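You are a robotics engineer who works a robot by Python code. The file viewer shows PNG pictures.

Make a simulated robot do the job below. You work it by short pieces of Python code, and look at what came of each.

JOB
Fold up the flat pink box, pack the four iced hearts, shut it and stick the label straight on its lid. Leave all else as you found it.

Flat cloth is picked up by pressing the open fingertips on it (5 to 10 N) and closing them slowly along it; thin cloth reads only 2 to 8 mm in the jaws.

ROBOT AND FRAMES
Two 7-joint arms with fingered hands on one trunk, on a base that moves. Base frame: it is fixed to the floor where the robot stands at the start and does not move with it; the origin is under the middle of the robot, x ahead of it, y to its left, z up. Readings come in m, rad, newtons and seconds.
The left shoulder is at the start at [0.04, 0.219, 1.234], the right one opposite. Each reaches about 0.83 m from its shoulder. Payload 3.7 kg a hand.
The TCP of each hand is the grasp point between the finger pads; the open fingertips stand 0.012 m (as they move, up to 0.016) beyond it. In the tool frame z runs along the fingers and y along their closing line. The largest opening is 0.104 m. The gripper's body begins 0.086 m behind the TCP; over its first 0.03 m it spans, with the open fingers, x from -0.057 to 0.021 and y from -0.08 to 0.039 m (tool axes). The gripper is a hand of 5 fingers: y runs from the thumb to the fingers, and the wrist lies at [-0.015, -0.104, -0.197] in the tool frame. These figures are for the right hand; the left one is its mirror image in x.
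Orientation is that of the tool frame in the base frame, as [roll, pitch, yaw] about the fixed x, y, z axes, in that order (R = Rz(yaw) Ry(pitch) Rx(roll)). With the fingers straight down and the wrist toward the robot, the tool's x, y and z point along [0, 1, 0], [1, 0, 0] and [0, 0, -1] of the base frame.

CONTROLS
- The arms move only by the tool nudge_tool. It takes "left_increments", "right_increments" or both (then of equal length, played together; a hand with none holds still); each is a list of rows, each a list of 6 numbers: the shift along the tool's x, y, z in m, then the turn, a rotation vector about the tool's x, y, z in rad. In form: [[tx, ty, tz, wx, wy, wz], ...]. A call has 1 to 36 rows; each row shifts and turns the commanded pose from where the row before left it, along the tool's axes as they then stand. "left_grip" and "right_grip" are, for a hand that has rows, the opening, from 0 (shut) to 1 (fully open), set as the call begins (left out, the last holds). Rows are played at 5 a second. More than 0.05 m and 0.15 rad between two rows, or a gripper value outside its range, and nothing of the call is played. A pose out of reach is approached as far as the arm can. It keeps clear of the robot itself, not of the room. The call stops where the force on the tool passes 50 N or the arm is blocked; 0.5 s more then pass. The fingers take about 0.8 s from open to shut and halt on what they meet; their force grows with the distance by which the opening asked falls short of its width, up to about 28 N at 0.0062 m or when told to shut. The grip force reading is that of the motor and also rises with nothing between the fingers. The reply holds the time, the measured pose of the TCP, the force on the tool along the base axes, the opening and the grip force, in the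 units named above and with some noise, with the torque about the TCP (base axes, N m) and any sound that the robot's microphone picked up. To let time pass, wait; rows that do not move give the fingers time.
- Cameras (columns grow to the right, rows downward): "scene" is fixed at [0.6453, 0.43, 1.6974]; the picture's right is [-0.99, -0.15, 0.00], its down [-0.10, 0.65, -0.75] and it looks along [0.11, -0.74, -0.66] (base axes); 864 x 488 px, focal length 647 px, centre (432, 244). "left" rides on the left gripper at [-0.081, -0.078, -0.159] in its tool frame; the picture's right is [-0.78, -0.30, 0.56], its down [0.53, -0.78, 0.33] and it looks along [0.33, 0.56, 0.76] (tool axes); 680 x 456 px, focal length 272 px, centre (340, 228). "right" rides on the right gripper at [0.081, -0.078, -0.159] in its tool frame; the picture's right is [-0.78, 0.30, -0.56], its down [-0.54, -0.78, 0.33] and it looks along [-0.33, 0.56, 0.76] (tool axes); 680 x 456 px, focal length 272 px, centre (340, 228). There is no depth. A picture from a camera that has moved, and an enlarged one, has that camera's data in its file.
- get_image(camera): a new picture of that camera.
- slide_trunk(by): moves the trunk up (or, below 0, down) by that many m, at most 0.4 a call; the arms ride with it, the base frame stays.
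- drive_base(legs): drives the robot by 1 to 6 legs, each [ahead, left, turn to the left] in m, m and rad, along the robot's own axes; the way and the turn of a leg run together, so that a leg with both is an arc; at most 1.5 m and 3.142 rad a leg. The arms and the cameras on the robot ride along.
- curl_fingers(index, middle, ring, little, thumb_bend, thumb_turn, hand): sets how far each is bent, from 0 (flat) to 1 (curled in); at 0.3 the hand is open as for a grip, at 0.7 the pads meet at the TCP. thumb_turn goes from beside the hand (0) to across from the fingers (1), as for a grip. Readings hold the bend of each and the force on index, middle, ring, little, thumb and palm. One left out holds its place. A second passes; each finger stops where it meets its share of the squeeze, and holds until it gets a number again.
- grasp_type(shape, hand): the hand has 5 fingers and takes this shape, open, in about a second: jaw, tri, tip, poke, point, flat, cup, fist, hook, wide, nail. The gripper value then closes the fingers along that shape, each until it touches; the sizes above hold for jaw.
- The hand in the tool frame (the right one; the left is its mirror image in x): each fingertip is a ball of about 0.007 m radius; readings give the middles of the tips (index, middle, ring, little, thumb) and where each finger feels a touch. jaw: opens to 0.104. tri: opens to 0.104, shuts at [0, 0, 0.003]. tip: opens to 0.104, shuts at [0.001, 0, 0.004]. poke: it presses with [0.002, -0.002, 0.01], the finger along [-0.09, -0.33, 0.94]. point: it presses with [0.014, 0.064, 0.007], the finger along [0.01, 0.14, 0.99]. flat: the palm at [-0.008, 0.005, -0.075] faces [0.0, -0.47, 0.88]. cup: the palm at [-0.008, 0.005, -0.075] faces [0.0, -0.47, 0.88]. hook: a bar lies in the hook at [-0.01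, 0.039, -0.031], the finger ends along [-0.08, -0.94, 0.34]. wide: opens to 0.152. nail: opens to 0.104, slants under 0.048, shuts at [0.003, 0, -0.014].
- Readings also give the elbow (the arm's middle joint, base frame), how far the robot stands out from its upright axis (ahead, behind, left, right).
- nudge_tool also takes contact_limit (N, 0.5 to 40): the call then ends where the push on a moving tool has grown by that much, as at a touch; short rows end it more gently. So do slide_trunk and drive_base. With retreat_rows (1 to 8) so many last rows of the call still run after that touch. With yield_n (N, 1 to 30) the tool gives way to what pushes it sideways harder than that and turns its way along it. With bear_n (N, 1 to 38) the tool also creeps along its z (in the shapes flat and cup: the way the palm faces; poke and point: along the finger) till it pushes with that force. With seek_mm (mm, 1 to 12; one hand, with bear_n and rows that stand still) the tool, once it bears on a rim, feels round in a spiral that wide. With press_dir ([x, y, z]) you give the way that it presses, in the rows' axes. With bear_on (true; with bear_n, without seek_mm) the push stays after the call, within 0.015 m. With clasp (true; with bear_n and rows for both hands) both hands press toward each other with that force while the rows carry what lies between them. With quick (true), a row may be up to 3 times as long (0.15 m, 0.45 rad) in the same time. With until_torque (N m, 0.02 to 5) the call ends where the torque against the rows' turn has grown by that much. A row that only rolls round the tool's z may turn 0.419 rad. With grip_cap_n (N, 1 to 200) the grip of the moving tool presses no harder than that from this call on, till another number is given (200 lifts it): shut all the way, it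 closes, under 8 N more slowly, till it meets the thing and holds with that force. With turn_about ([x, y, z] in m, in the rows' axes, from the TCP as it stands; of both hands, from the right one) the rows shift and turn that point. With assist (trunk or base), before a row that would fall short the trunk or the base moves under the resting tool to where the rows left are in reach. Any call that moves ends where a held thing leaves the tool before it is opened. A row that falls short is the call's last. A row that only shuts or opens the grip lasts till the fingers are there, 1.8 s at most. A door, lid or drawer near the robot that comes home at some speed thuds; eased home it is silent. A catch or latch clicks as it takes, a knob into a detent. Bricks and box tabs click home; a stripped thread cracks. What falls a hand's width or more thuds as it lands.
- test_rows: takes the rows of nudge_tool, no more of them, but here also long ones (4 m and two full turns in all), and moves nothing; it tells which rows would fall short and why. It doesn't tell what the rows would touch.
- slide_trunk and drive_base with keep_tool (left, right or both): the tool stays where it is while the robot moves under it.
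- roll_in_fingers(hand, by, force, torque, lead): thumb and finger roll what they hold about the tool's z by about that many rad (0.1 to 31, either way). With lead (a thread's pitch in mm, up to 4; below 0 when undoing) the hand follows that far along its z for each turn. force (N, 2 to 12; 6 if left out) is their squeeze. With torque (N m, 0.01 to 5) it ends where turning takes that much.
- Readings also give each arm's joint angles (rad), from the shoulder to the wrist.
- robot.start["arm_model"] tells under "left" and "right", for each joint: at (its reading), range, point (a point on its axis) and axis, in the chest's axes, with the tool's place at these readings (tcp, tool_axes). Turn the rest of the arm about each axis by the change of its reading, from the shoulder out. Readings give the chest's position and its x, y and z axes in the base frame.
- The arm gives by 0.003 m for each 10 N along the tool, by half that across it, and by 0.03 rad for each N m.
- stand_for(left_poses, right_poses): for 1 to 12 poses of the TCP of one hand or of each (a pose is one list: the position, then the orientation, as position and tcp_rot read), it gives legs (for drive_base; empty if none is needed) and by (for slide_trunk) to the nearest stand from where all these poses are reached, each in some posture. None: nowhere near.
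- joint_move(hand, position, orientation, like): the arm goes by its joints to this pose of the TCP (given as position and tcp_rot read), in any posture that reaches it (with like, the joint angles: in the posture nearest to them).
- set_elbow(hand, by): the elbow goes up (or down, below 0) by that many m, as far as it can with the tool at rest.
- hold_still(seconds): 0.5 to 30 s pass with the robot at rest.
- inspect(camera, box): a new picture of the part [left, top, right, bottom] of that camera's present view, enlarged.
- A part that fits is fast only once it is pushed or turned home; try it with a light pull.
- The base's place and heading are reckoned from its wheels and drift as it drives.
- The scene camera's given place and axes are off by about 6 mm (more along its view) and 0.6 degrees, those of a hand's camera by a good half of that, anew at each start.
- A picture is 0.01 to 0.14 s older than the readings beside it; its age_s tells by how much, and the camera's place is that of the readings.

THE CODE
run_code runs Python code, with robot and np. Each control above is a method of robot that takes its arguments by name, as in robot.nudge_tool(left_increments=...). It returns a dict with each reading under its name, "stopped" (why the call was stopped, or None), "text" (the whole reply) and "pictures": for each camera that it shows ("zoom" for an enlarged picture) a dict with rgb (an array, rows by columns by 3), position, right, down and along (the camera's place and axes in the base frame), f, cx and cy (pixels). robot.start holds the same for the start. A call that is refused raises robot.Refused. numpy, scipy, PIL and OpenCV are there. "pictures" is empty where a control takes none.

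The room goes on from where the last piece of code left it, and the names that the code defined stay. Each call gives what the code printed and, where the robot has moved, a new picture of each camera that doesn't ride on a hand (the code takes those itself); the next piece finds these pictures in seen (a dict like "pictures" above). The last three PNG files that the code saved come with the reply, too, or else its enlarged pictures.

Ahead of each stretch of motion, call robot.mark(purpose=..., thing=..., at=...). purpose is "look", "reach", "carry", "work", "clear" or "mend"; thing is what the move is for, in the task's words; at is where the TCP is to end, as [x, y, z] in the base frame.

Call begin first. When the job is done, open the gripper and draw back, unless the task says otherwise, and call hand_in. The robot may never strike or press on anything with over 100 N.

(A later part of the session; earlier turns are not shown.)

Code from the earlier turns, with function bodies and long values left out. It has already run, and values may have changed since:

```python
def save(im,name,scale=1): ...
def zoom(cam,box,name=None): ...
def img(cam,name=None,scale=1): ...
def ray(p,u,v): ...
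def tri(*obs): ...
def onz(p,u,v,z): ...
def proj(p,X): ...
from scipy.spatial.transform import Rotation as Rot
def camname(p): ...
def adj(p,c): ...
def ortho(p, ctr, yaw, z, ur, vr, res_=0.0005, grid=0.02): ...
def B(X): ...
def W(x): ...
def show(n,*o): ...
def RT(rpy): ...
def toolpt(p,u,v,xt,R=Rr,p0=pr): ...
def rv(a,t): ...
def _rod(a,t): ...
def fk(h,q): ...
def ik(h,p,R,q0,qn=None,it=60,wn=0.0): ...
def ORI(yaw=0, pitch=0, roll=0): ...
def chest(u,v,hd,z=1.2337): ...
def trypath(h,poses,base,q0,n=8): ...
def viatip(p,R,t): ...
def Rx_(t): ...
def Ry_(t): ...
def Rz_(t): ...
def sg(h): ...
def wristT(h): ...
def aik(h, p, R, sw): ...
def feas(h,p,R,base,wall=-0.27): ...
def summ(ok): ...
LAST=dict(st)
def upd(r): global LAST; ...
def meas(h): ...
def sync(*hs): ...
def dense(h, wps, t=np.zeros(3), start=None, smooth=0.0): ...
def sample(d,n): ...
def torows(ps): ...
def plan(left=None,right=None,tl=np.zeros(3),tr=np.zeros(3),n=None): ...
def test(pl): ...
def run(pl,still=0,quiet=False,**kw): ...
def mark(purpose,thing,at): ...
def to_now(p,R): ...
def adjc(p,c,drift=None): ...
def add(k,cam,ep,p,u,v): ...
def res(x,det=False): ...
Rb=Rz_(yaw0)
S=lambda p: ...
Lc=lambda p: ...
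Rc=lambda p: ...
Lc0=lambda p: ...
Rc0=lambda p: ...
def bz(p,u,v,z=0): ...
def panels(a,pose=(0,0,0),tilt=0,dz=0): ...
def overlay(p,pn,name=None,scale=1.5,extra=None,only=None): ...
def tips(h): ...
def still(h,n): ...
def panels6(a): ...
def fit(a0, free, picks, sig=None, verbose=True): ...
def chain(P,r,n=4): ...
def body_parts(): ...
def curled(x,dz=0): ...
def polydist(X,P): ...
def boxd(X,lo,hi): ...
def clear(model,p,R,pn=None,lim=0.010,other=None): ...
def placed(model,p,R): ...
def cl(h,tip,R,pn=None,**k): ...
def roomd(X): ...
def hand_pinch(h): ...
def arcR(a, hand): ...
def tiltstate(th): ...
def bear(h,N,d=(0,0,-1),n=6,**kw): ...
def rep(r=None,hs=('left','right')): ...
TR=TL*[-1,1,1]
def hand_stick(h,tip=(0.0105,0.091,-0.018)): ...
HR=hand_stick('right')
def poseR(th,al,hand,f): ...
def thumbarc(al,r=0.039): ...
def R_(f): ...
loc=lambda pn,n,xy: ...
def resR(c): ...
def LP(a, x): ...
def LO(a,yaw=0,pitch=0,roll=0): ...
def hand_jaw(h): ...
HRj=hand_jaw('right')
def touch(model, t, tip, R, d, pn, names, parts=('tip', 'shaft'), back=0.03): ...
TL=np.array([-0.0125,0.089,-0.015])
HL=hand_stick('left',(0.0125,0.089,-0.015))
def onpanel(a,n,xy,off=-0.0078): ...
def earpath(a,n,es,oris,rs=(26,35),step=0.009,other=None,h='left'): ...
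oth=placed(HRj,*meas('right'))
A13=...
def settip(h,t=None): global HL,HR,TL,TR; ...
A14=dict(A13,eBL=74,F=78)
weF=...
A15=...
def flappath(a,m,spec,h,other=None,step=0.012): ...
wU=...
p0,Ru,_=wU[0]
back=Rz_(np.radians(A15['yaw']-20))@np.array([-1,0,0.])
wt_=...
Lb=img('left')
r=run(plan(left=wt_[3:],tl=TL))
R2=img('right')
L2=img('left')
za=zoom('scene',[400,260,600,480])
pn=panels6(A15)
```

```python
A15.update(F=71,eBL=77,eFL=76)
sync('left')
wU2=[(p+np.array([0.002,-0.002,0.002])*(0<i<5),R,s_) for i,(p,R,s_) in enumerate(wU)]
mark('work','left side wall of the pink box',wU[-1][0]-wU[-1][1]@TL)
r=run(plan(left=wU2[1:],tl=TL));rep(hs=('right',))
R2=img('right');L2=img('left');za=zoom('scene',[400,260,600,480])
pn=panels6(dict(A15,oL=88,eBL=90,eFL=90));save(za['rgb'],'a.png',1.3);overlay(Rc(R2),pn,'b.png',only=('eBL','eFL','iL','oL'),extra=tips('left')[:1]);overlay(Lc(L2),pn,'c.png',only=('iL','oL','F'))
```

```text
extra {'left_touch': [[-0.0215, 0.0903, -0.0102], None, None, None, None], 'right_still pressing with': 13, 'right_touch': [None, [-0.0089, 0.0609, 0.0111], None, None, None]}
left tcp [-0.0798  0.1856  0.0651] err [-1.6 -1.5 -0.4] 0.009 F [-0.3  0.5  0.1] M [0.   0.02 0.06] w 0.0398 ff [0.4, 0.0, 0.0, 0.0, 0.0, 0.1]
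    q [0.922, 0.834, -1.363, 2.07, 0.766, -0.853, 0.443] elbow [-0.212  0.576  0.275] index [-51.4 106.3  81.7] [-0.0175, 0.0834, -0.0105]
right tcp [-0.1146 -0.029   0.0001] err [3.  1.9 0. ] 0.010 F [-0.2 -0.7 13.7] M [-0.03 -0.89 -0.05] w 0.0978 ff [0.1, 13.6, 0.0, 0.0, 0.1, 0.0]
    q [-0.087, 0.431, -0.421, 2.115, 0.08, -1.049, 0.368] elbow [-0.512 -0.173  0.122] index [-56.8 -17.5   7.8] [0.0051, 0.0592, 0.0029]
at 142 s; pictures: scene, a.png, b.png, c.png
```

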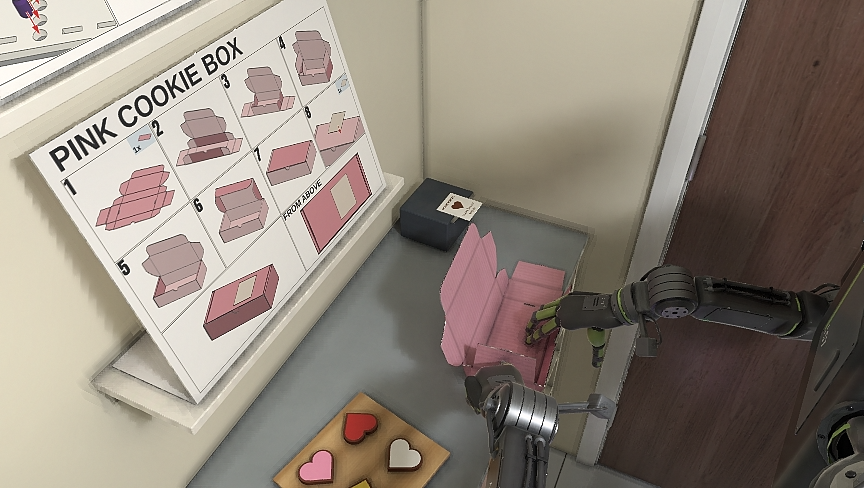

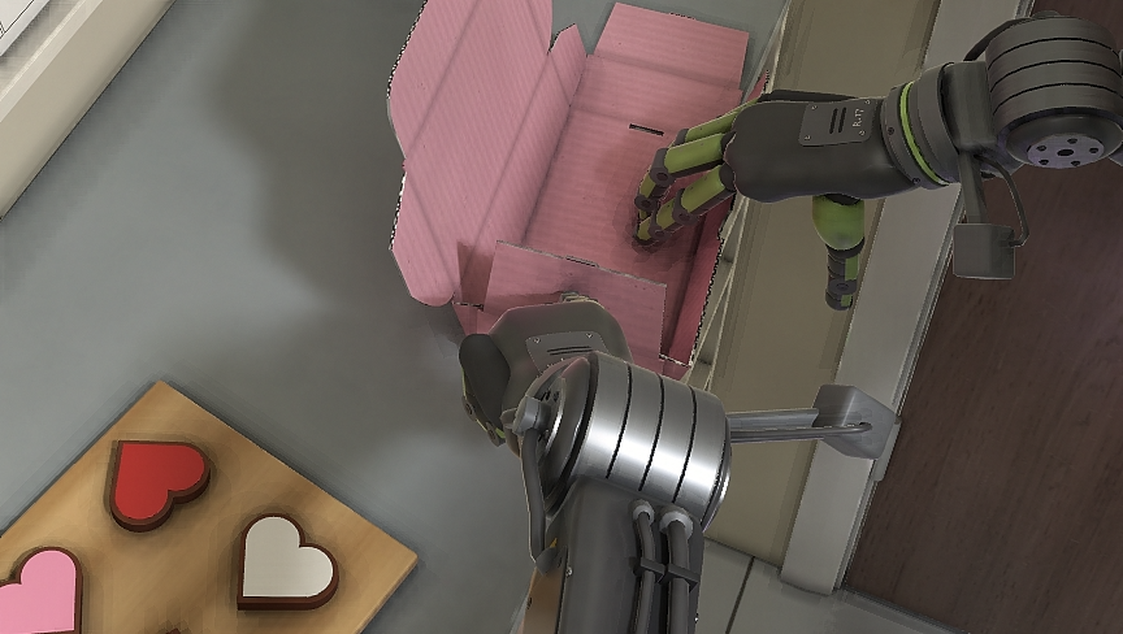

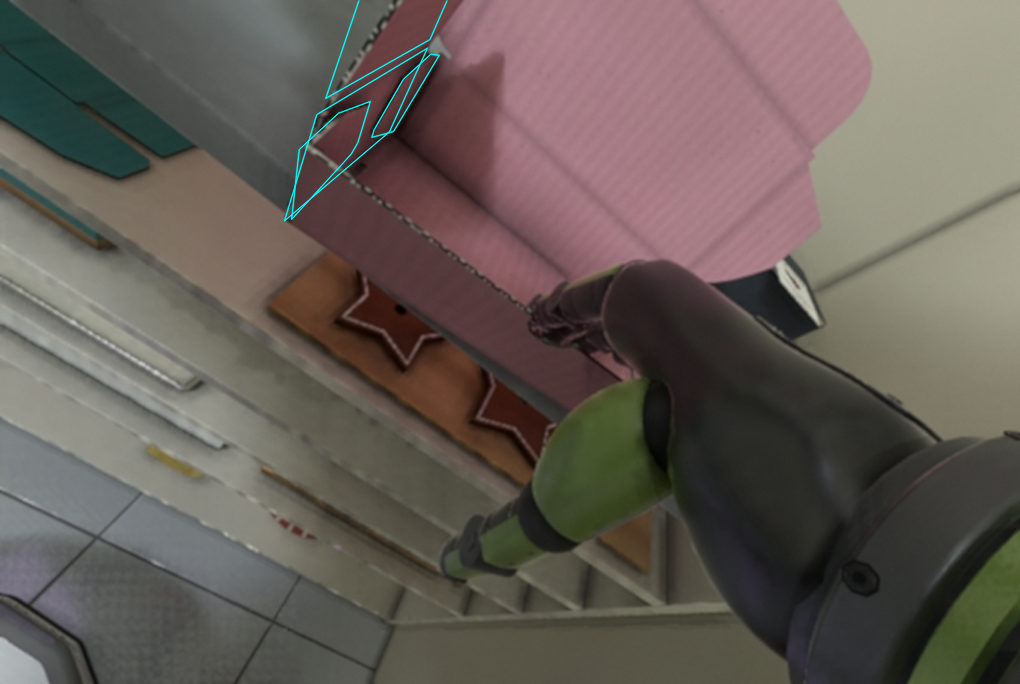

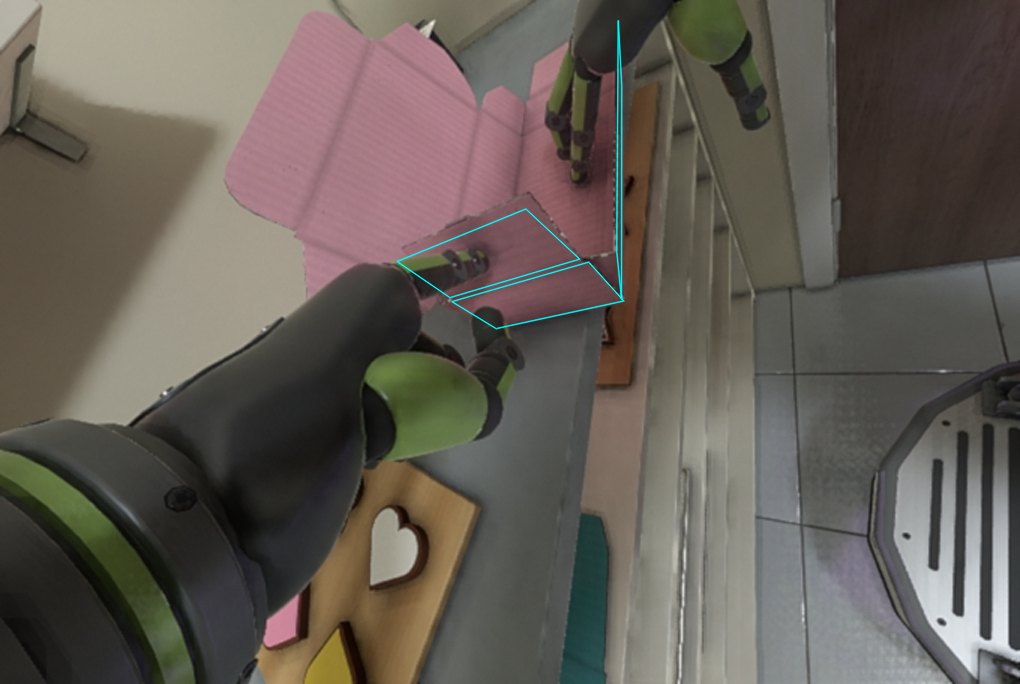

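```python
def chestT():
    return B(LAST['chest position']),Rb.T@np.array(LAST['chest axes'])
print(chestT()[1],LAST['chest axes'])
def chestT():
    M=np.array(LAST['chest axes']).T;U_,_,V_=np.linalg.svd(M);return B(LAST['chest position']),Rb.T@(U_@V_)
c,Rc_=chestT();x,R,P,A=fk('right',LAST['right_joint angles']);print(c+Rc_@x,meas('right')[0],c+Rc_@P[3],B(LAST['right_elbow']))
def swivel(h,q):
    x,R,P,A=fk(h,q);Sx=np.array([0.0376,0.219*sg(h),0]);n=P[5]-Sx;n/=np.linalg.norm(n);dn=np.array([-0.3,0,-1.]);dn-=n*(dn@n);dn/=np.linalg.norm(dn);out=np.cross(n,dn)*sg(h);e=P[3]-Sx
    return np.degrees(np.arctan2(e@out,e@dn))
hist=[[-0.073,0.648,0.501,2.251,0.799,-1.669,0.082],[-0.614,0.199,-0.171,2.023,0.485,0.244,-0.415],[-0.236,0.201,-0.374,1.367,0.361,0.922,-0.243],[-0.421,0.255,-0.337,1.689,0.354,0.899,-0.286],[-0.485,0.166,-0.202,2.112,0.45,0.286,-0.419],[-0.159,0.164,-0.421,1.031,0.279,1.482,-0.168],[-0.539,0.017,-0.099,2.059,0.457,-0.091,-0.503],[-0.377,-0.122,-0.026,2.267,0.223,-0.606,-0.333],[0.335,0.161,-0.199,2.079,0.188,-1.58,0.232],[-0.244,0.408,-0.243,2.293,0.063,-0.675,0.3],[0.279,0.328,-0.34,1.97,0.443,-1.676,0.34],[-0.086,0.431,-0.421,2.119,0.084,-1.058,0.368]]
def simik(h,q,poses):
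    out=[]
    for p,R in poses: q,e=ik(h,p,R,q);out.append(q)
    return out
for a,b in zip(hist[:-1],hist[1:]):
    xa,Ra,_,_=fk('right',a);xb,Rb2,Pb,_=fk('right',b);w=Rot.from_matrix(Ra.T@Rb2).as_rotvec()
    q=simik('right',a,[(xa+(xb-xa)*f,Ra@Rot.from_rotvec(w*f).as_matrix()) for f in np.linspace(0,1,15)])[-1]
    print('sw %.0f -> %.0f  min-norm %.0f'%(swivel('right',a),swivel('right',b),swivel('right',q)))
def elbows(h,ps):
    c,Rc_=chestT();qs=simik(h,LAST[h+'_joint angles'],[(Rc_.T@(p-c),Rc_.T@R) for p,R in ps])
    E=np.array([c+Rc_@fk(h,q)[2][3] for q in qs]);Wr=np.array([c+Rc_@fk(h,q)[2][5] for q in qs])
    print(h,'elbow v min %.3f max %.3f, wrist v min %.3f; last q'%(E[:,1].min(),E[:,1].max(),Wr[:,1].min()),np.round(qs[-1],2),'swivel %.0f'%swivel(h,qs[-1]))
```

```text
[[ 0.7427 -0.6696  0.0002]
 [ 0.6696  0.7427 -0.0006]
 [ 0.0003  0.0006  1.    ]] [[0.9051, -0.4251, 0.0], [0.4251, 0.9051, -0.0006], [0.0003, 0.0006, 1.0]]
[-0.116  -0.0283  0.0012] [-0.1146 -0.029   0.0001] [-0.5154 -0.1732  0.1196] [-0.5123 -0.1725  0.1218]
sw 24 -> 13  min-norm 14
sw 13 -> 19  min-norm 20
sw 19 -> 19  min-norm 19
sw 19 -> 10  min-norm 10
sw 10 -> 21  min-norm 21
sw 21 -> -1  min-norm -1
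sw -1 -> -9  min-norm -14
sw -9 -> 14  min-norm -13
sw 14 -> 27  min-norm 19
sw 27 -> 26  min-norm 28
sw 26 -> 31  min-norm 28
at 142 s; pictures: none, as the robot has not moved
```

```python
KB=[0,0.1,0.3,0.7,1.0]
FK_={'index':[[(0.010,0.062,-0.048),(0.010,0.083,-0.032),(0.010,0.096,-0.022)],[(0.010,0.059,-0.045),(0.010,0.076,-0.027),(0.0105,0.085,-0.0134)],[(0.008,0.047,-0.036),(0.007,0.055,-0.012),(0.006,0.059,0.003)],[(0.009,0.027,-0.032),(0.007,0.016,-0.009),(0.006,0.007,0.004)],[(0.009,0.016,-0.034),(0.008,-0.009,-0.038),(0.008,-0.012,-0.054)]],
 'middle':[[(-0.011,0.073,-0.050),(-0.011,0.095,-0.033),(-0.011,0.107,-0.022)],[(-0.011,0.070,-0.047),(-0.011,0.086,-0.024),(-0.011,0.092,-0.009)],[(-0.011,0.063,-0.041),(-0.011,0.065,-0.013),(-0.011,0.059,0.004)],[(-0.011,0.038,-0.032),(-0.011,0.019,-0.010),(-0.011,0.007,0.004)],[(-0.011,0.022,-0.034),(-0.011,-0.005,-0.040),(-0.010,-0.007,-0.057)]]}
FK_['ring']=[[(x-0.017,y-0.003,z-0.003) for x,y,z in J] for J in FK_['middle']]
FK_['little']=[[(-0.044,y*0.85,z-0.019) for x,y,z in J] for J in FK_['index']]
FK_['thumb']=[[(0,-0.060,-0.050),(0,-0.077,-0.031),(0,-0.092,-0.016)],[(0,-0.056,-0.047),(0,-0.070,-0.026),(0,-0.082,-0.008)],[(0,-0.046,-0.042),(0,-0.055,-0.018),(0,-0.060,0.003)],[(0,-0.022,-0.042),(0,-0.015,-0.018),(0,-0.008,0.003)],[(0.015,-0.015,-0.040),(0.018,0.010,-0.022),(0.018,0.031,-0.027)]]
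ROOT={'index':(0.010,0.028,-0.076),'middle':(-0.011,0.033,-0.080),'ring':(-0.028,0.031,-0.080),'little':(-0.044,0.026,-0.084),'thumb':(0,-0.033,-0.080)}
def joints(n,b):
    J=np.array(FK_[n]);return np.array([[np.interp(b,KB,J[:,i,k]) for k in range(3)] for i in range(3)])
def hand_b(h,**bend):
    d=body_parts()
    for n in ROOT: d[n]=chain([ROOT[n],*joints(n,bend[n])],[0.018,0.012,0.0095,0.0075] if n=='thumb' else [0.011,0.0095,0.0085,0.007])
    if h=='left':
        for k in d: d[k]=d[k]*[-1,1,1,1]
    return d
Hop=hand_b('right',index=0,middle=0.68,ring=0.68,little=0.9,thumb=0.0)
TM=joints('middle',0.68)[2];print(TM)
A16=dict(A15,oL=52,eFR=-7,eBL=80,eFL=80)
for roll in (15,-15):
    Rg=LO(A16,0,0,roll);print(roll,Rg[:,2])
Rg=LO(A16,0,0,15) if LO(A16,0,0,15)[1,2]>0 else LO(A16,0,0,-15)
pg=LP(A16,(9,-149,6))
print('open',clear(Hop,pg-Rg@TM,Rg,panels6(A16),lim=0.009))
Acl=dict(A16,F=88,B=87,eFR=4,eBR=9)
for b in (0.12,0.16,0.2,0.24): print(b,clear(hand_b('right',index=b,middle=0.68,ring=0.68,little=0.9,thumb=b),pg-Rg@TM,Rg,panels6(Acl),lim=0.007))
wg=[(LP(A16,(-55,-30,22)),LO(A16,0,6),0.02),(LP(A16,(-45,-110,55)),LO(A16,0,2,7*np.sign(Rg[1,2]))),(pg-Rg@TM+Rz_(np.radians(A16['yaw']))@np.array([0,-0.022,0.05]),Rg)]
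sync('right');ps=sample(dense('right',wg),14)
for p,R in ps[1:]:
    c=clear(HRj,p,R,panels6(A16),lim=0.006)
    if c: print(np.round(p*1000),c)
print('open at pre',clear(Hop,*ps[-1],panels6(A16),lim=0.012))
elbows('right',ps+[(pg-Rg@TM,Rg)]);r=test(plan(right=wg+[(pg-Rg@TM,Rg)]))
```

```text
[-0.011   0.0096  0.004 ]
15 [-0.0258  0.2575 -0.9659]
-15 [ 0.0258 -0.2575 -0.9659]
open ring-iR:-3 middle-oR:-2 ring-table:-1 middle-table:1 ring-oR:4 thumb-eFR:4 middle-iR:6 index-eBR:7
0.12 ring-iR:-3 middle-oR:-2 ring-table:-1 middle-table:1 middle-eBR:3 ring-oR:4 middle-iR:6 thumb-eFR:6
0.16 ring-iR:-3 middle-oR:-2 ring-table:-1 middle-table:1 middle-eBR:3 ring-oR:4 thumb-eFR:4 index-eBR:5 middle-iR:6
0.2 ring-iR:-3 middle-oR:-2 ring-table:-1 middle-table:1 thumb-eFR:1 index-eBR:2 middle-eBR:3 ring-oR:4 middle-iR:6
0.24 ring-iR:-3 thumb-eFR:-2 index-eBR:-2 middle-oR:-2 ring-table:-1 middle-table:1 middle-eBR:3 ring-oR:4 middle-iR:6
[-108.  -32.    6.] fingers-base:4 fingers-table:6
open at pre index-dR:11
right elbow v min -0.243 max -0.173, wrist v min -0.241; last q [ 0.31  0.55 -0.22  1.58  0.86 -1.13  0.01] swivel 34
rows 8 TEST: every row is in reach
right fingertips at the last pose, as now bent (base frame): [[0.63, -0.446, 0.818], [0.626, -0.462, 0.814], [0.624, -0.48, 0.812], [0.618, -0.498, 0.827], [0.513, -0.43, 0.823]]
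at 144 s; pictures: scene
```

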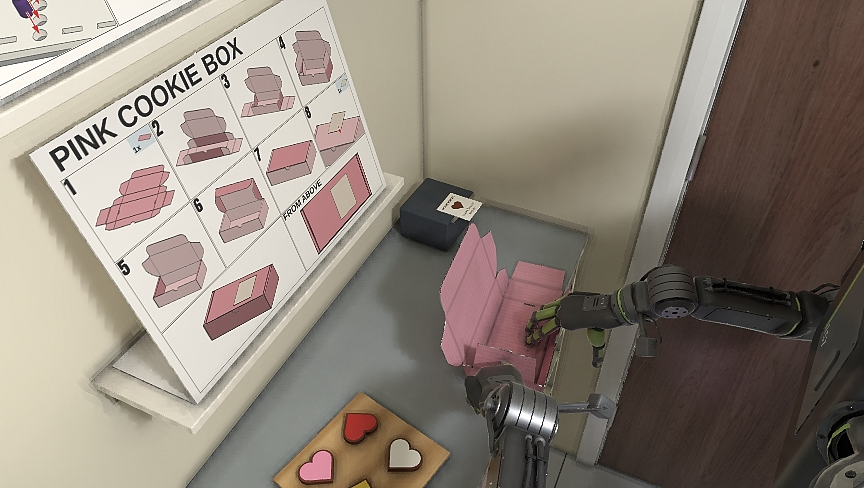

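```python
sync('left')
wb=flappath(A15,'L',[(72,0,86,(-66,4)),(54,0,88,(-68,4))],'left')
mark('reach','front and back walls of the pink box (hold them upright)',pg-Rg@TM)
r=run(plan(left=wb,tl=TL))
Lb=img('left')
sync('right')
r=run(plan(right=wg));sync('right')
r=upd(robot.curl_fingers(hand='right',index=0.0,middle=0.62,ring=0.62,little=0.9,thumb_bend=0.0))
print(LAST['right_bend'],LAST['right_fingertips'])
L2=img('left');za=zoom('scene',[400,220,620,460]);R2=img('right')
pn=panels6(A16);overlay(S(za),pn,'a.png',extra=tips('right'));overlay(Lc(L2),pn,'b.png',extra=tips('right'));overlay(Rc(R2),pn,'c.png',extra=tips('right'))
```

```text
72 [-52. 134.  79.] gap 7 tip-iL:-0 shaft-iL:3 [  -5, 125] 0.45 [  -5, 120] 0.45 
54 [-55. 159.  66.] gap 8 shaft-iL:-0 tip-iL:0 [  -5, 120] 0.47 [  -5, 120] 0.44 
extra {'right_still pressing with': 13, 'right_touch': [None, [-0.009, 0.0626, 0.0109], None, None, None]}
left tcp [-0.0766  0.24    0.0497] err [1.2 0.3 0. ] 0.004 F [-0.5  0.   0.1] M [ 0.04  0.02 -0.03] w 0.0399 ff [0.1, 0.1, 0.0, 0.0, 0.0, 0.0]
    q [0.923, 0.997, -1.403, 2.042, 0.965, -0.681, 0.18] elbow [-0.239  0.611  0.301] index [-53.9 158.8  66.2] [-0.0175, 0.0834, -0.0105]
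right tcp [-0.0246 -0.1674  0.0511] err [ -1.5  -2.  -11.6] 0.043 F [-0.3 -0.1 -0.1] M [ 0.01  0.   -0.01] w 0.0978 ff [0.1, 0.0, 0.1, 0.1, 0.1, 0.0]
    q [0.368, 0.595, -0.183, 1.616, 0.909, -1.265, 0.04] elbow [-0.402 -0.243  0.17 ] index [  33.7 -156.1   47.1] [0.0051, 0.0592, 0.0029]
[0.23, 0.58, 0.6, 0.61, 0.06, 0.97] [[0.0094, 0.0685, -0.0007], [-0.0116, 0.0235, 0.0034], [-0.0263, 0.0191, 0.0009], [-0.046, 0.0176, -0.0107], [-0.0007, -0.0764, -0.006]]
at 150 s; pictures: scene, a.png, b.png, c.png
```

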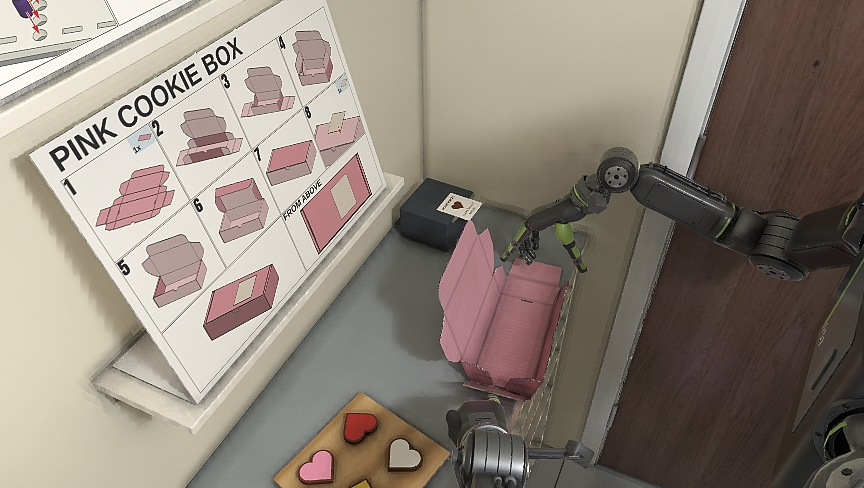

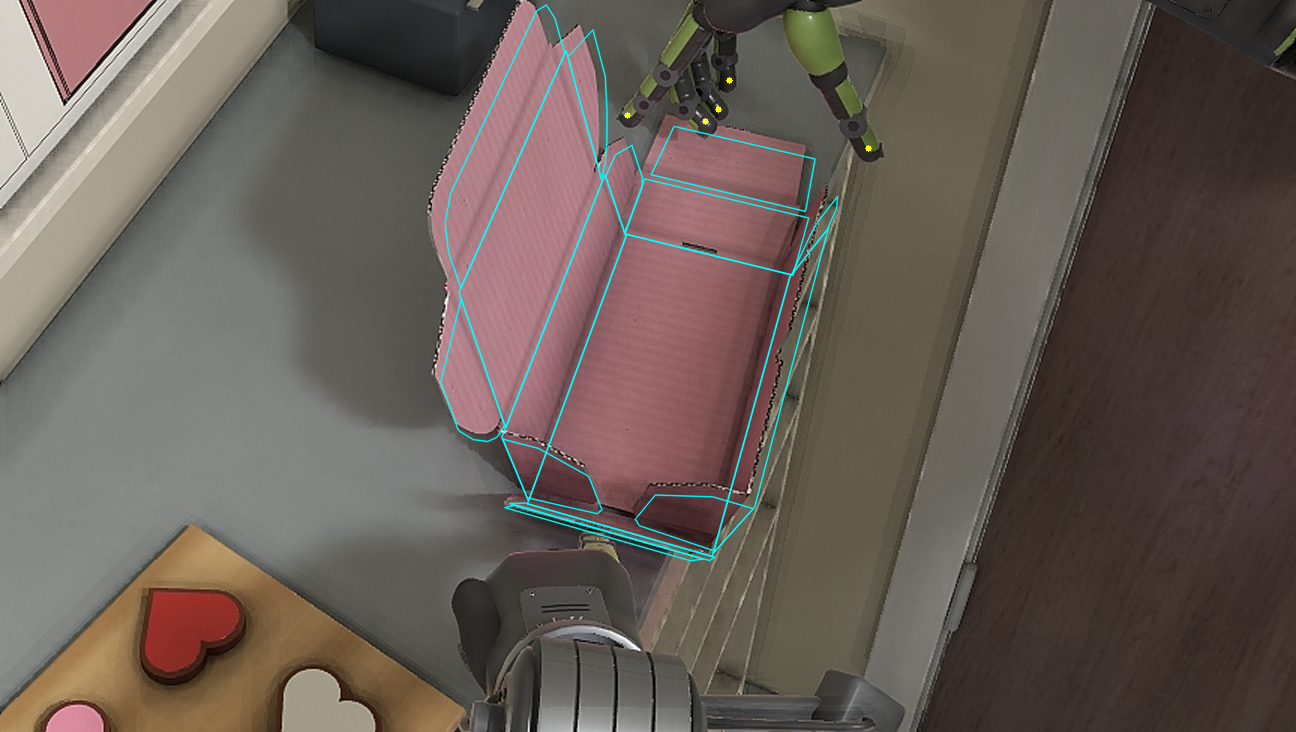

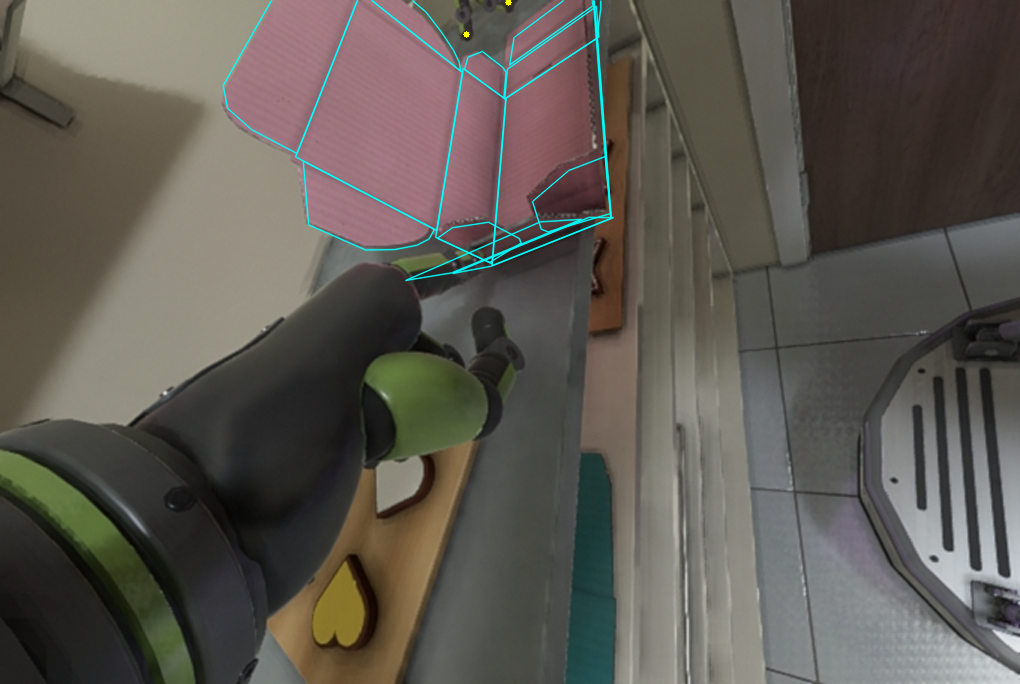

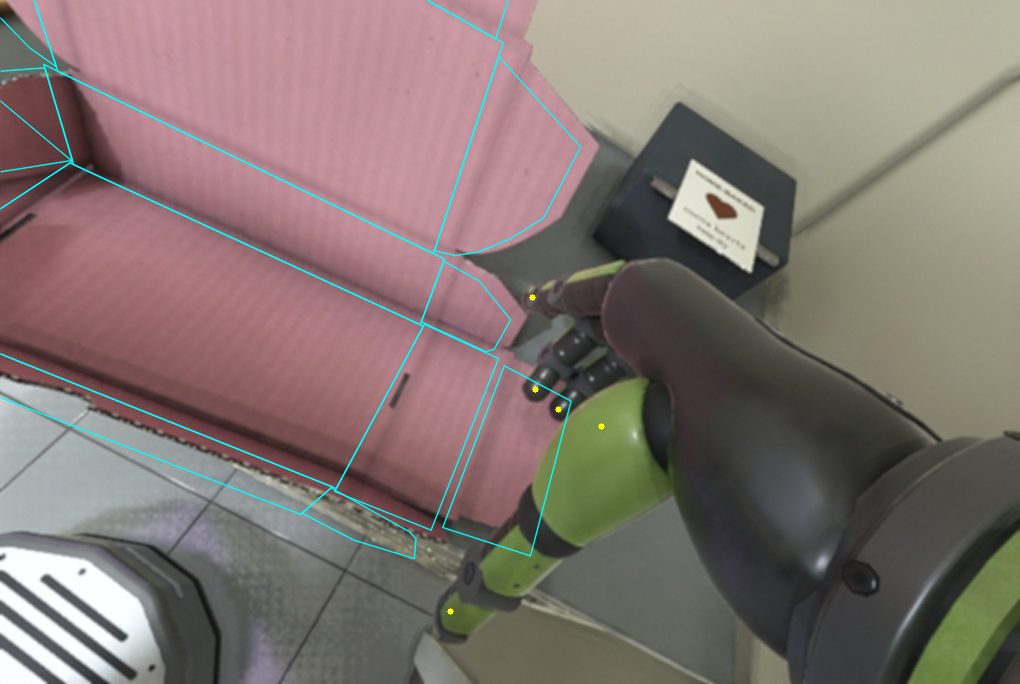

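```python
import time
print(A16)
r=robot.hold_still(seconds=0.5); upd(r); print(r['text'])
```

```text
{'u': -38.56622401256685, 'v': -4.7020780122507455, 'z': 0.5365954977696044, 'tilt': 0, 'yaw': 5.7156881771328765, 'F': 71, 'B': 71, 'roll': 0, 'lid': 3, 'eFL': 80, 'oL': 52, 'dL': 0, 'eBL': 80, 'eFR': -7}
time_s: 150.7
left_position: [0.6383, -0.06, 0.8716]
left_tcp_rot: [3.07, -0.001, 0.185]
left_contact_force: [0.3, 0.1, 0.1]
left_mean force: [0.03, -0.33, 0.1]
left_moment: [0.0, 0.03, -0.02]
left_gripper_width: 0.0399
left_grasp_force: 0.0
left_shape: fingers
left_bend: [0.11, 1.0, 1.0, 1.0, 0.98, 0.87]
left_finger forces: [0.1, 0.0, 0.1, 0.0, 0.1, 0.0]
left_fingertips: [[-0.0175, 0.0834, -0.0105], [0.0098, -0.0072, -0.0569], [0.0247, -0.0101, -0.0622], [0.0374, -0.01, -0.0676], [-0.018, 0.0308, -0.0268]]
left_joint angles: [0.923, 0.998, -1.401, 2.046, 0.962, -0.684, 0.185]
left_elbow: [0.5917, 0.3454, 1.1242]
right_position: [0.5681, -0.4639, 0.8724]
right_tcp_rot: [-3.098, -0.268, 1.357]
right_contact_force: [-0.6, -0.5, 1.0]
right_mean force: [0.08, 0.15, -0.05]
right_moment: [0.0, 0.0, 0.03]
right_gripper_width: 0.1306
right_grasp_force: 0.1
right_shape: fingers
right_bend: [0.22, 0.62, 0.62, 0.73, 0.06, 0.97]
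right_finger forces: [0.0, 0.1, 0.0, 0.1, 0.1, 0.0]
right_fingertips: [[0.0091, 0.0699, -0.0017], [-0.011, 0.0179, 0.0033], [-0.0272, 0.0185, 0.0005], [-0.0395, 0.0018, -0.0131], [-0.0007, -0.0764, -0.006]]
right_joint angles: [0.367, 0.595, -0.185, 1.618, 0.908, -1.264, 0.042]
right_elbow: [0.1845, -0.427, 0.9919]
trunk travel left (down, up): [-0.471, 0.001]
robot x, y, heading: [0.2137, -0.0047, -0.445]
stands out: [0.592, 0.288, 0.543, 0.464]
chest position: [0.2166, -0.005, 1.2336]
chest axes: [[0.9051, -0.4252, -0.0021], [0.4252, 0.9051, 0.0001], [0.0018, -0.001, 1.0]]
at 151 s; pictures: scene
```

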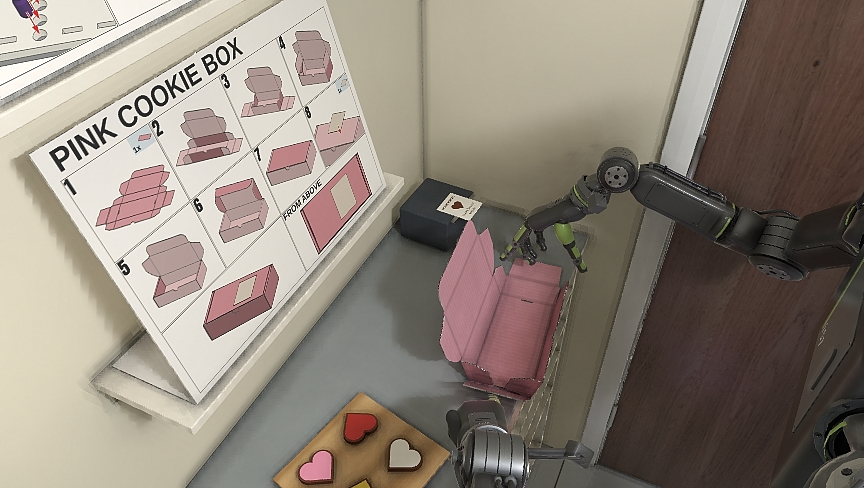

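```python
za=zoom('scene',[400,220,620,460],'za.png')
L2=img('left','L2.png',1.5)
R2=img('right','R2.png',1.5)
```

```text
at 151 s; pictures: za.png, L2.png, R2.png
```

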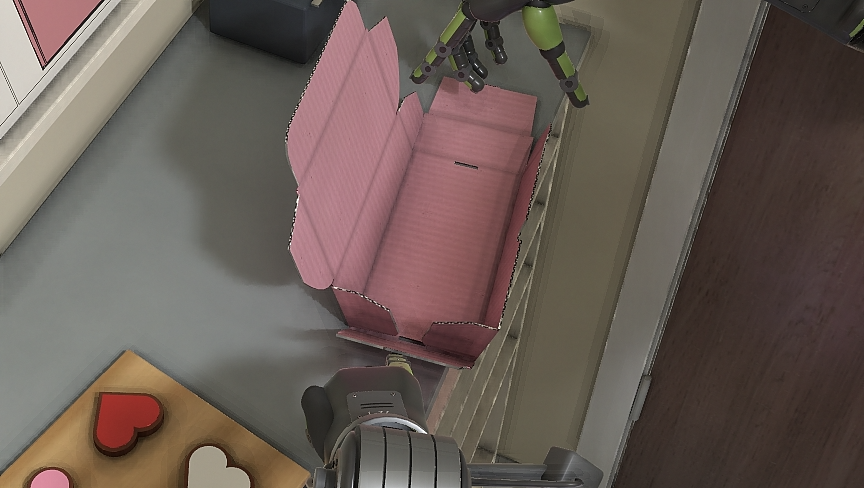

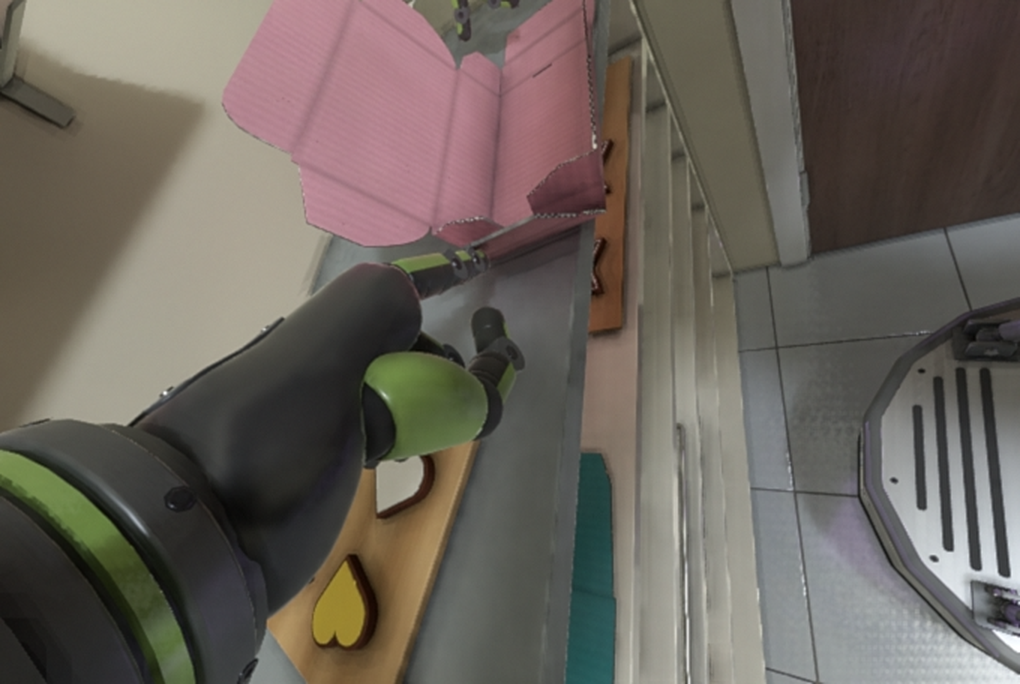

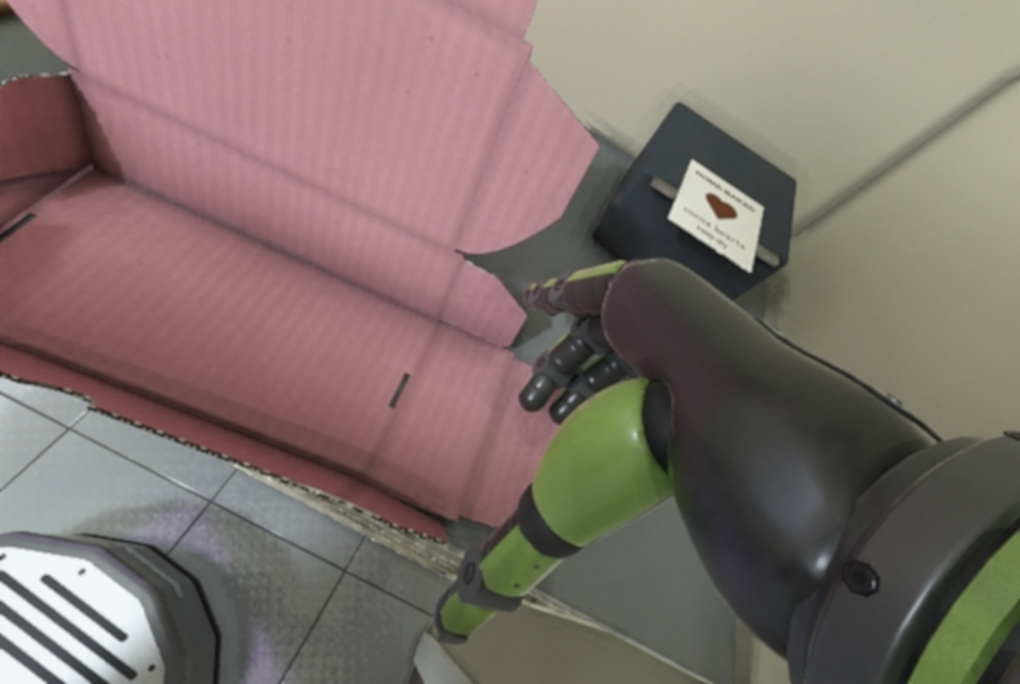

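```python
picks=[(S(za),1.0,[('iR',2,444,77),('iR',3,537,96),('dR',5,386,16),('dL',5,289,249),('base',(0,-101.3),466,165)]),
       (Rc(R2),1.5,[('dR',5,599,146),('eBR',3,528,315),('base',(0,-101.3),400,390),('base',(0,101.3),14,228)])]
a0=dict(A16)
A17=fit(a0,['u','v','yaw','B','lid'],picks)
pn=panels6(A17)
overlay(S(za),pn,'o1.png',1.5);overlay(Rc(R2),pn,'o2.png',1.5);overlay(Lc(L2),pn,'o3.png',1.5)
```

```text
  resid mm eBR 3 [-0.3 -2.1]
fit {'u': '-32.9±0.6', 'v': '-13.0±0.6', 'yaw': '6.6±0.2', 'B': '61.2±3.7', 'lid': '16.1±5.7'} rms 0.81
at 151 s; pictures: o1.png, o2.png, o3.png
```

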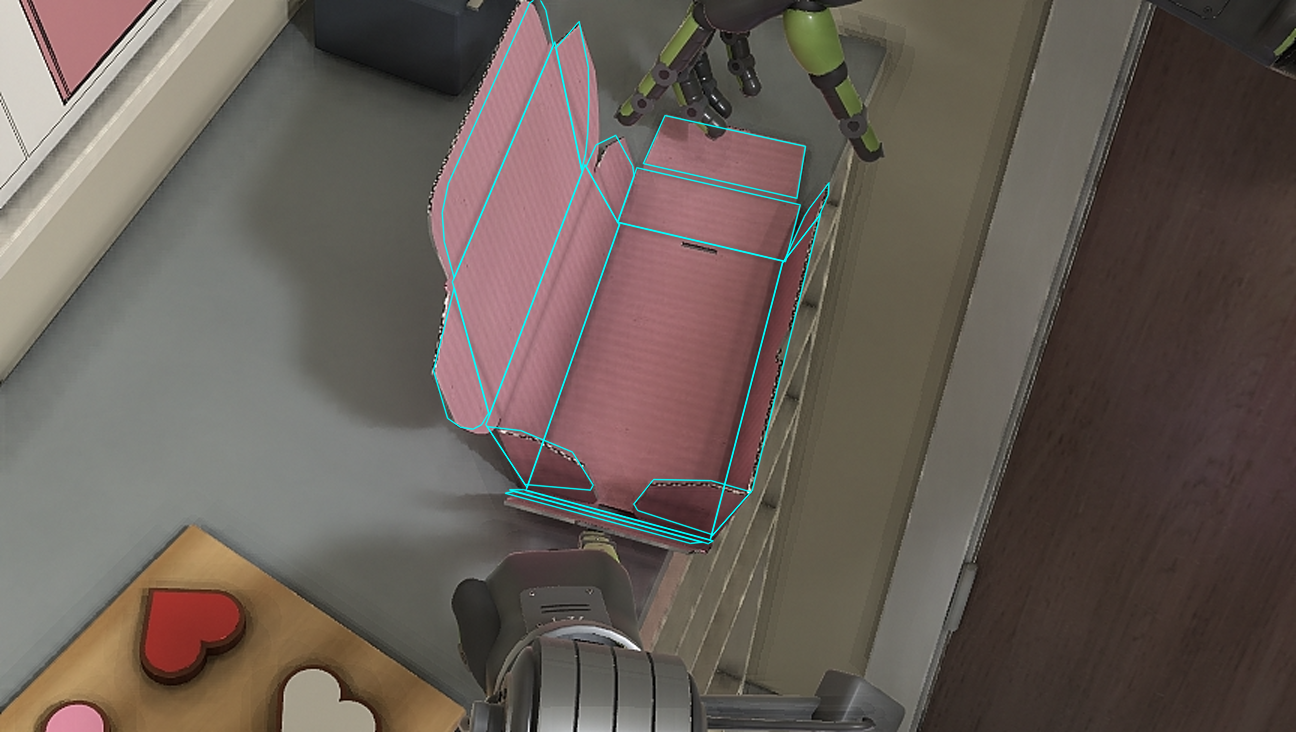

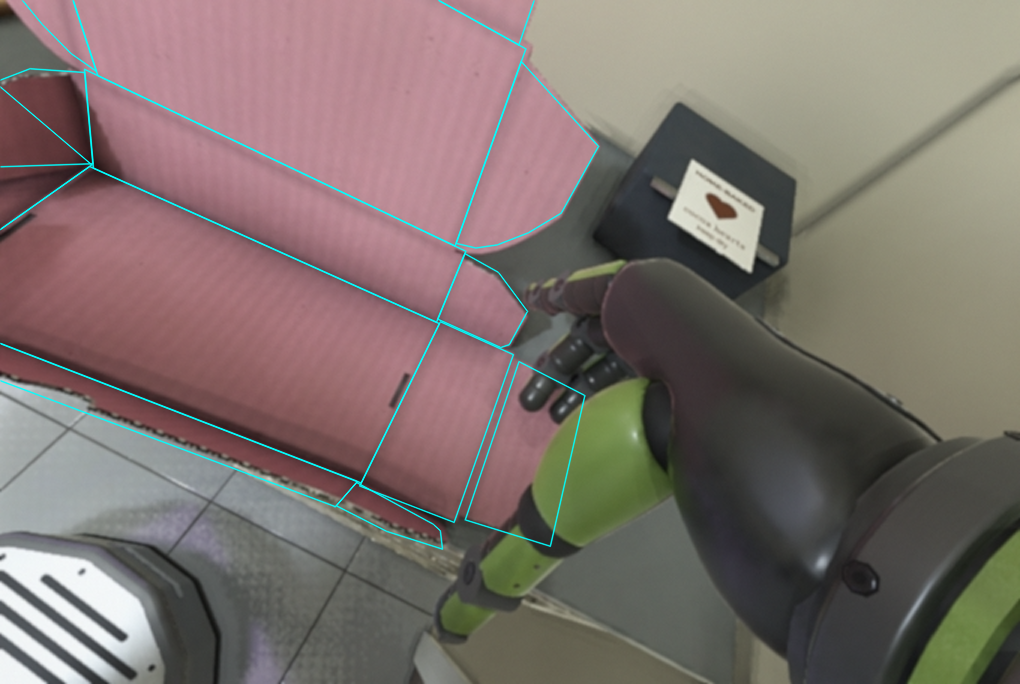

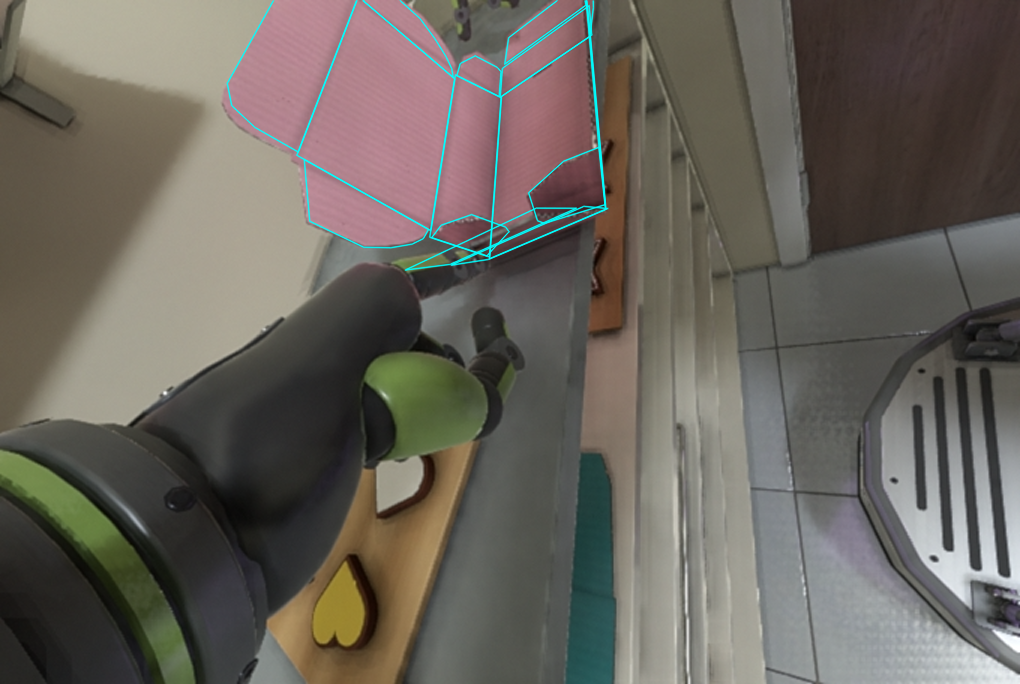

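```python
zb=zoom('scene',[455,350,565,412],'zb.png')
zc=zoom('scene',[480,230,600,298],'zc.png')
zd=zoom('right',[220,120,440,380],'zd.png')
```

```text
at 151 s; pictures: zb.png, zc.png, zd.png
```

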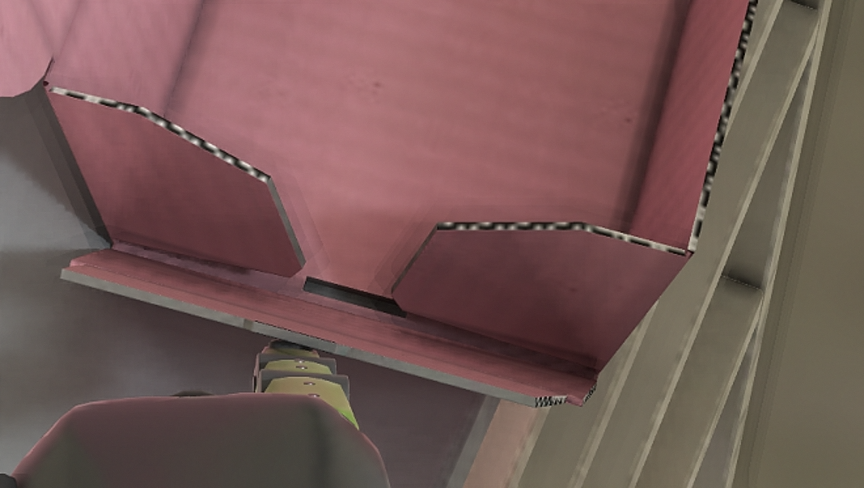

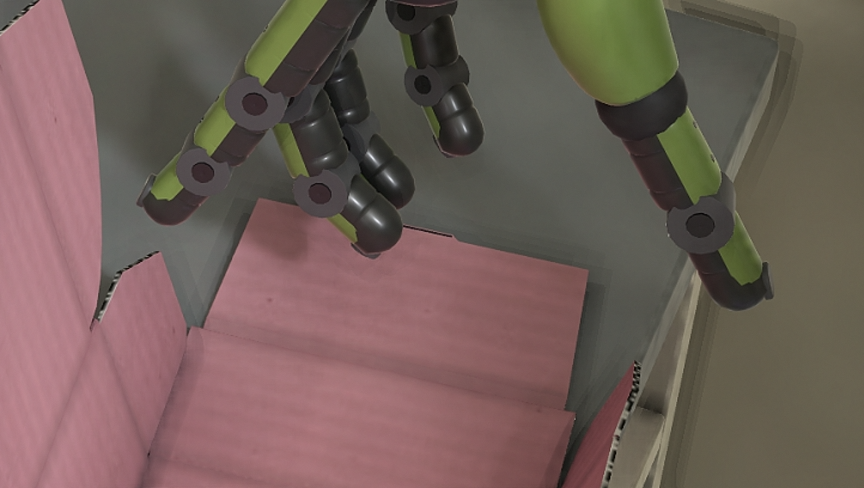

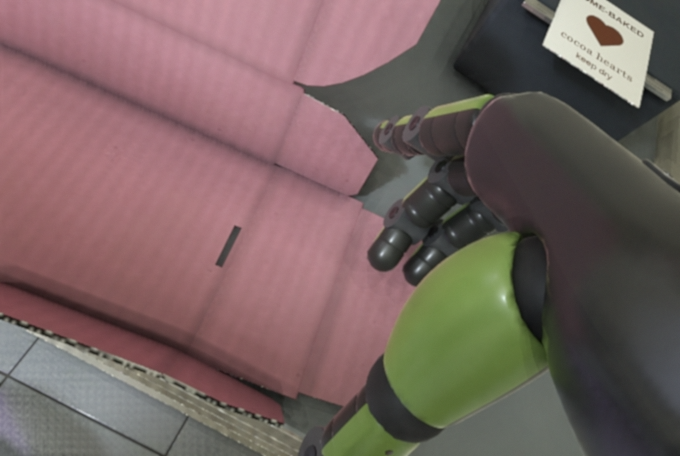

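```python
picks=[(S(za),1.0,[('dR',5,386,16),('dL',5,289,249),('base',(0,-101.3),466,165)]),
       (S(zb),1.0,[('B',(103.5,50.5),48,87),('F',(103.5,50.5),692,253),('eBL',3,270,179),('eFL',3,437,226),('iL',2,62,272),('iL',3,540,400),('base',(0,101.3),355,296)]),
       (S(zc),1.0,[('iR',2,259,198),('iR',3,588,269),('eBR',3,161,251),('B',(-103.5,50.5),93,324),('eFR',3,638,361)]),
       (Rc(R2),1.5,[('dR',5,599,146),('base',(0,101.3),14,228)]),
       (Rc(zd),1.0,[('eBR',3,377,158),('B',(-103.5,50.5),303,91),('base',(0,-101.3),229,246),('dR',0,294,82)]),
       (Lc(L2),1.5,[('F',(103.5,50.5),604,209),('eFL',3,528,196)])]
a0=dict(A16)
A17=fit(a0,['u','v','yaw','B','lid','F','eBL','eFL','oL','eFR','eBR'],picks)
pn=panels6(A17)
overlay(S(zb),pn,'o1.png',1.0);overlay(S(zc),pn,'o2.png',1.0,extra=tips('right'))
print(tips('right')*1000)
```

```text
resid mm B (103.5, 50.5) [-0.1 -2.4]
  resid mm B (-103.5, 50.5) [ 0.9 -2.2]
  resid mm base (0, -101.3) [-2.2  0.3]
  resid mm dR 0 [-2.5 -1.1]
  resid mm F (103.5, 50.5) [ -3.7 -36.5]
fit {'u': '-33.1±0.4', 'v': '-12.2±0.5', 'yaw': '6.5±0.1', 'B': '70.2±0.9', 'lid': '1.9±1.4', 'F': '71.9±1.2', 'eBL': '77.6±1.6', 'eFL': '78.1±1.4', 'oL': '50.2±0.5', 'eFR': '-6.4±1.6', 'eBR': '0.3±1.4'} rms 4.95
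[[  44.6869 -152.6225   51.7825]
 [  -5.8048 -175.4332   43.8282]
 [  -3.7653 -191.6771   42.2106]
 [ -18.5406 -208.5767   52.7574]
 [ -99.8191 -176.6436   59.4779]]
at 151 s; pictures: o1.png, o2.png
```

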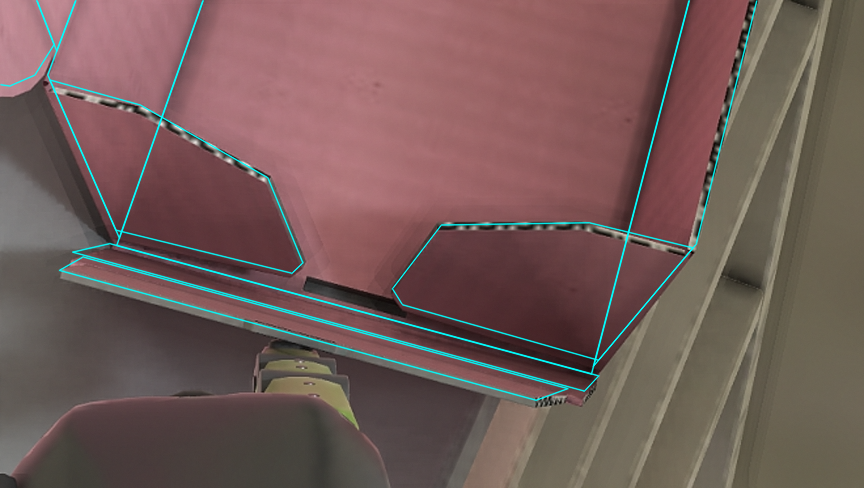

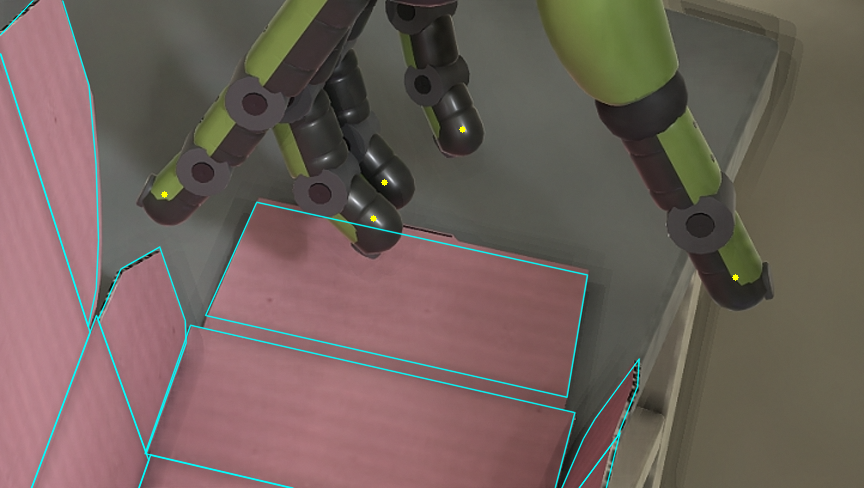

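```python
mark('reach','right end of the box (hold the front and back walls upright)',LP(A17,(0,-149,12)))
r=upd(robot.curl_fingers(hand='right',index=0.03));print(LAST['right_bend'],LAST['right_fingertips'],LAST['right_finger forces'])
```

```text
[0.12, 0.62, 0.62, 0.81, 0.05, 0.97] [[0.0101, 0.0837, -0.0116], [-0.011, 0.0179, 0.0033], [-0.0272, 0.0185, 0.0005], [-0.0331, -0.0131, -0.0288], [-0.0007, -0.0764, -0.006]] [0.1, 0.1, 0.0, 0.0, 0.0, 0.0]
at 152 s; pictures: scene
```

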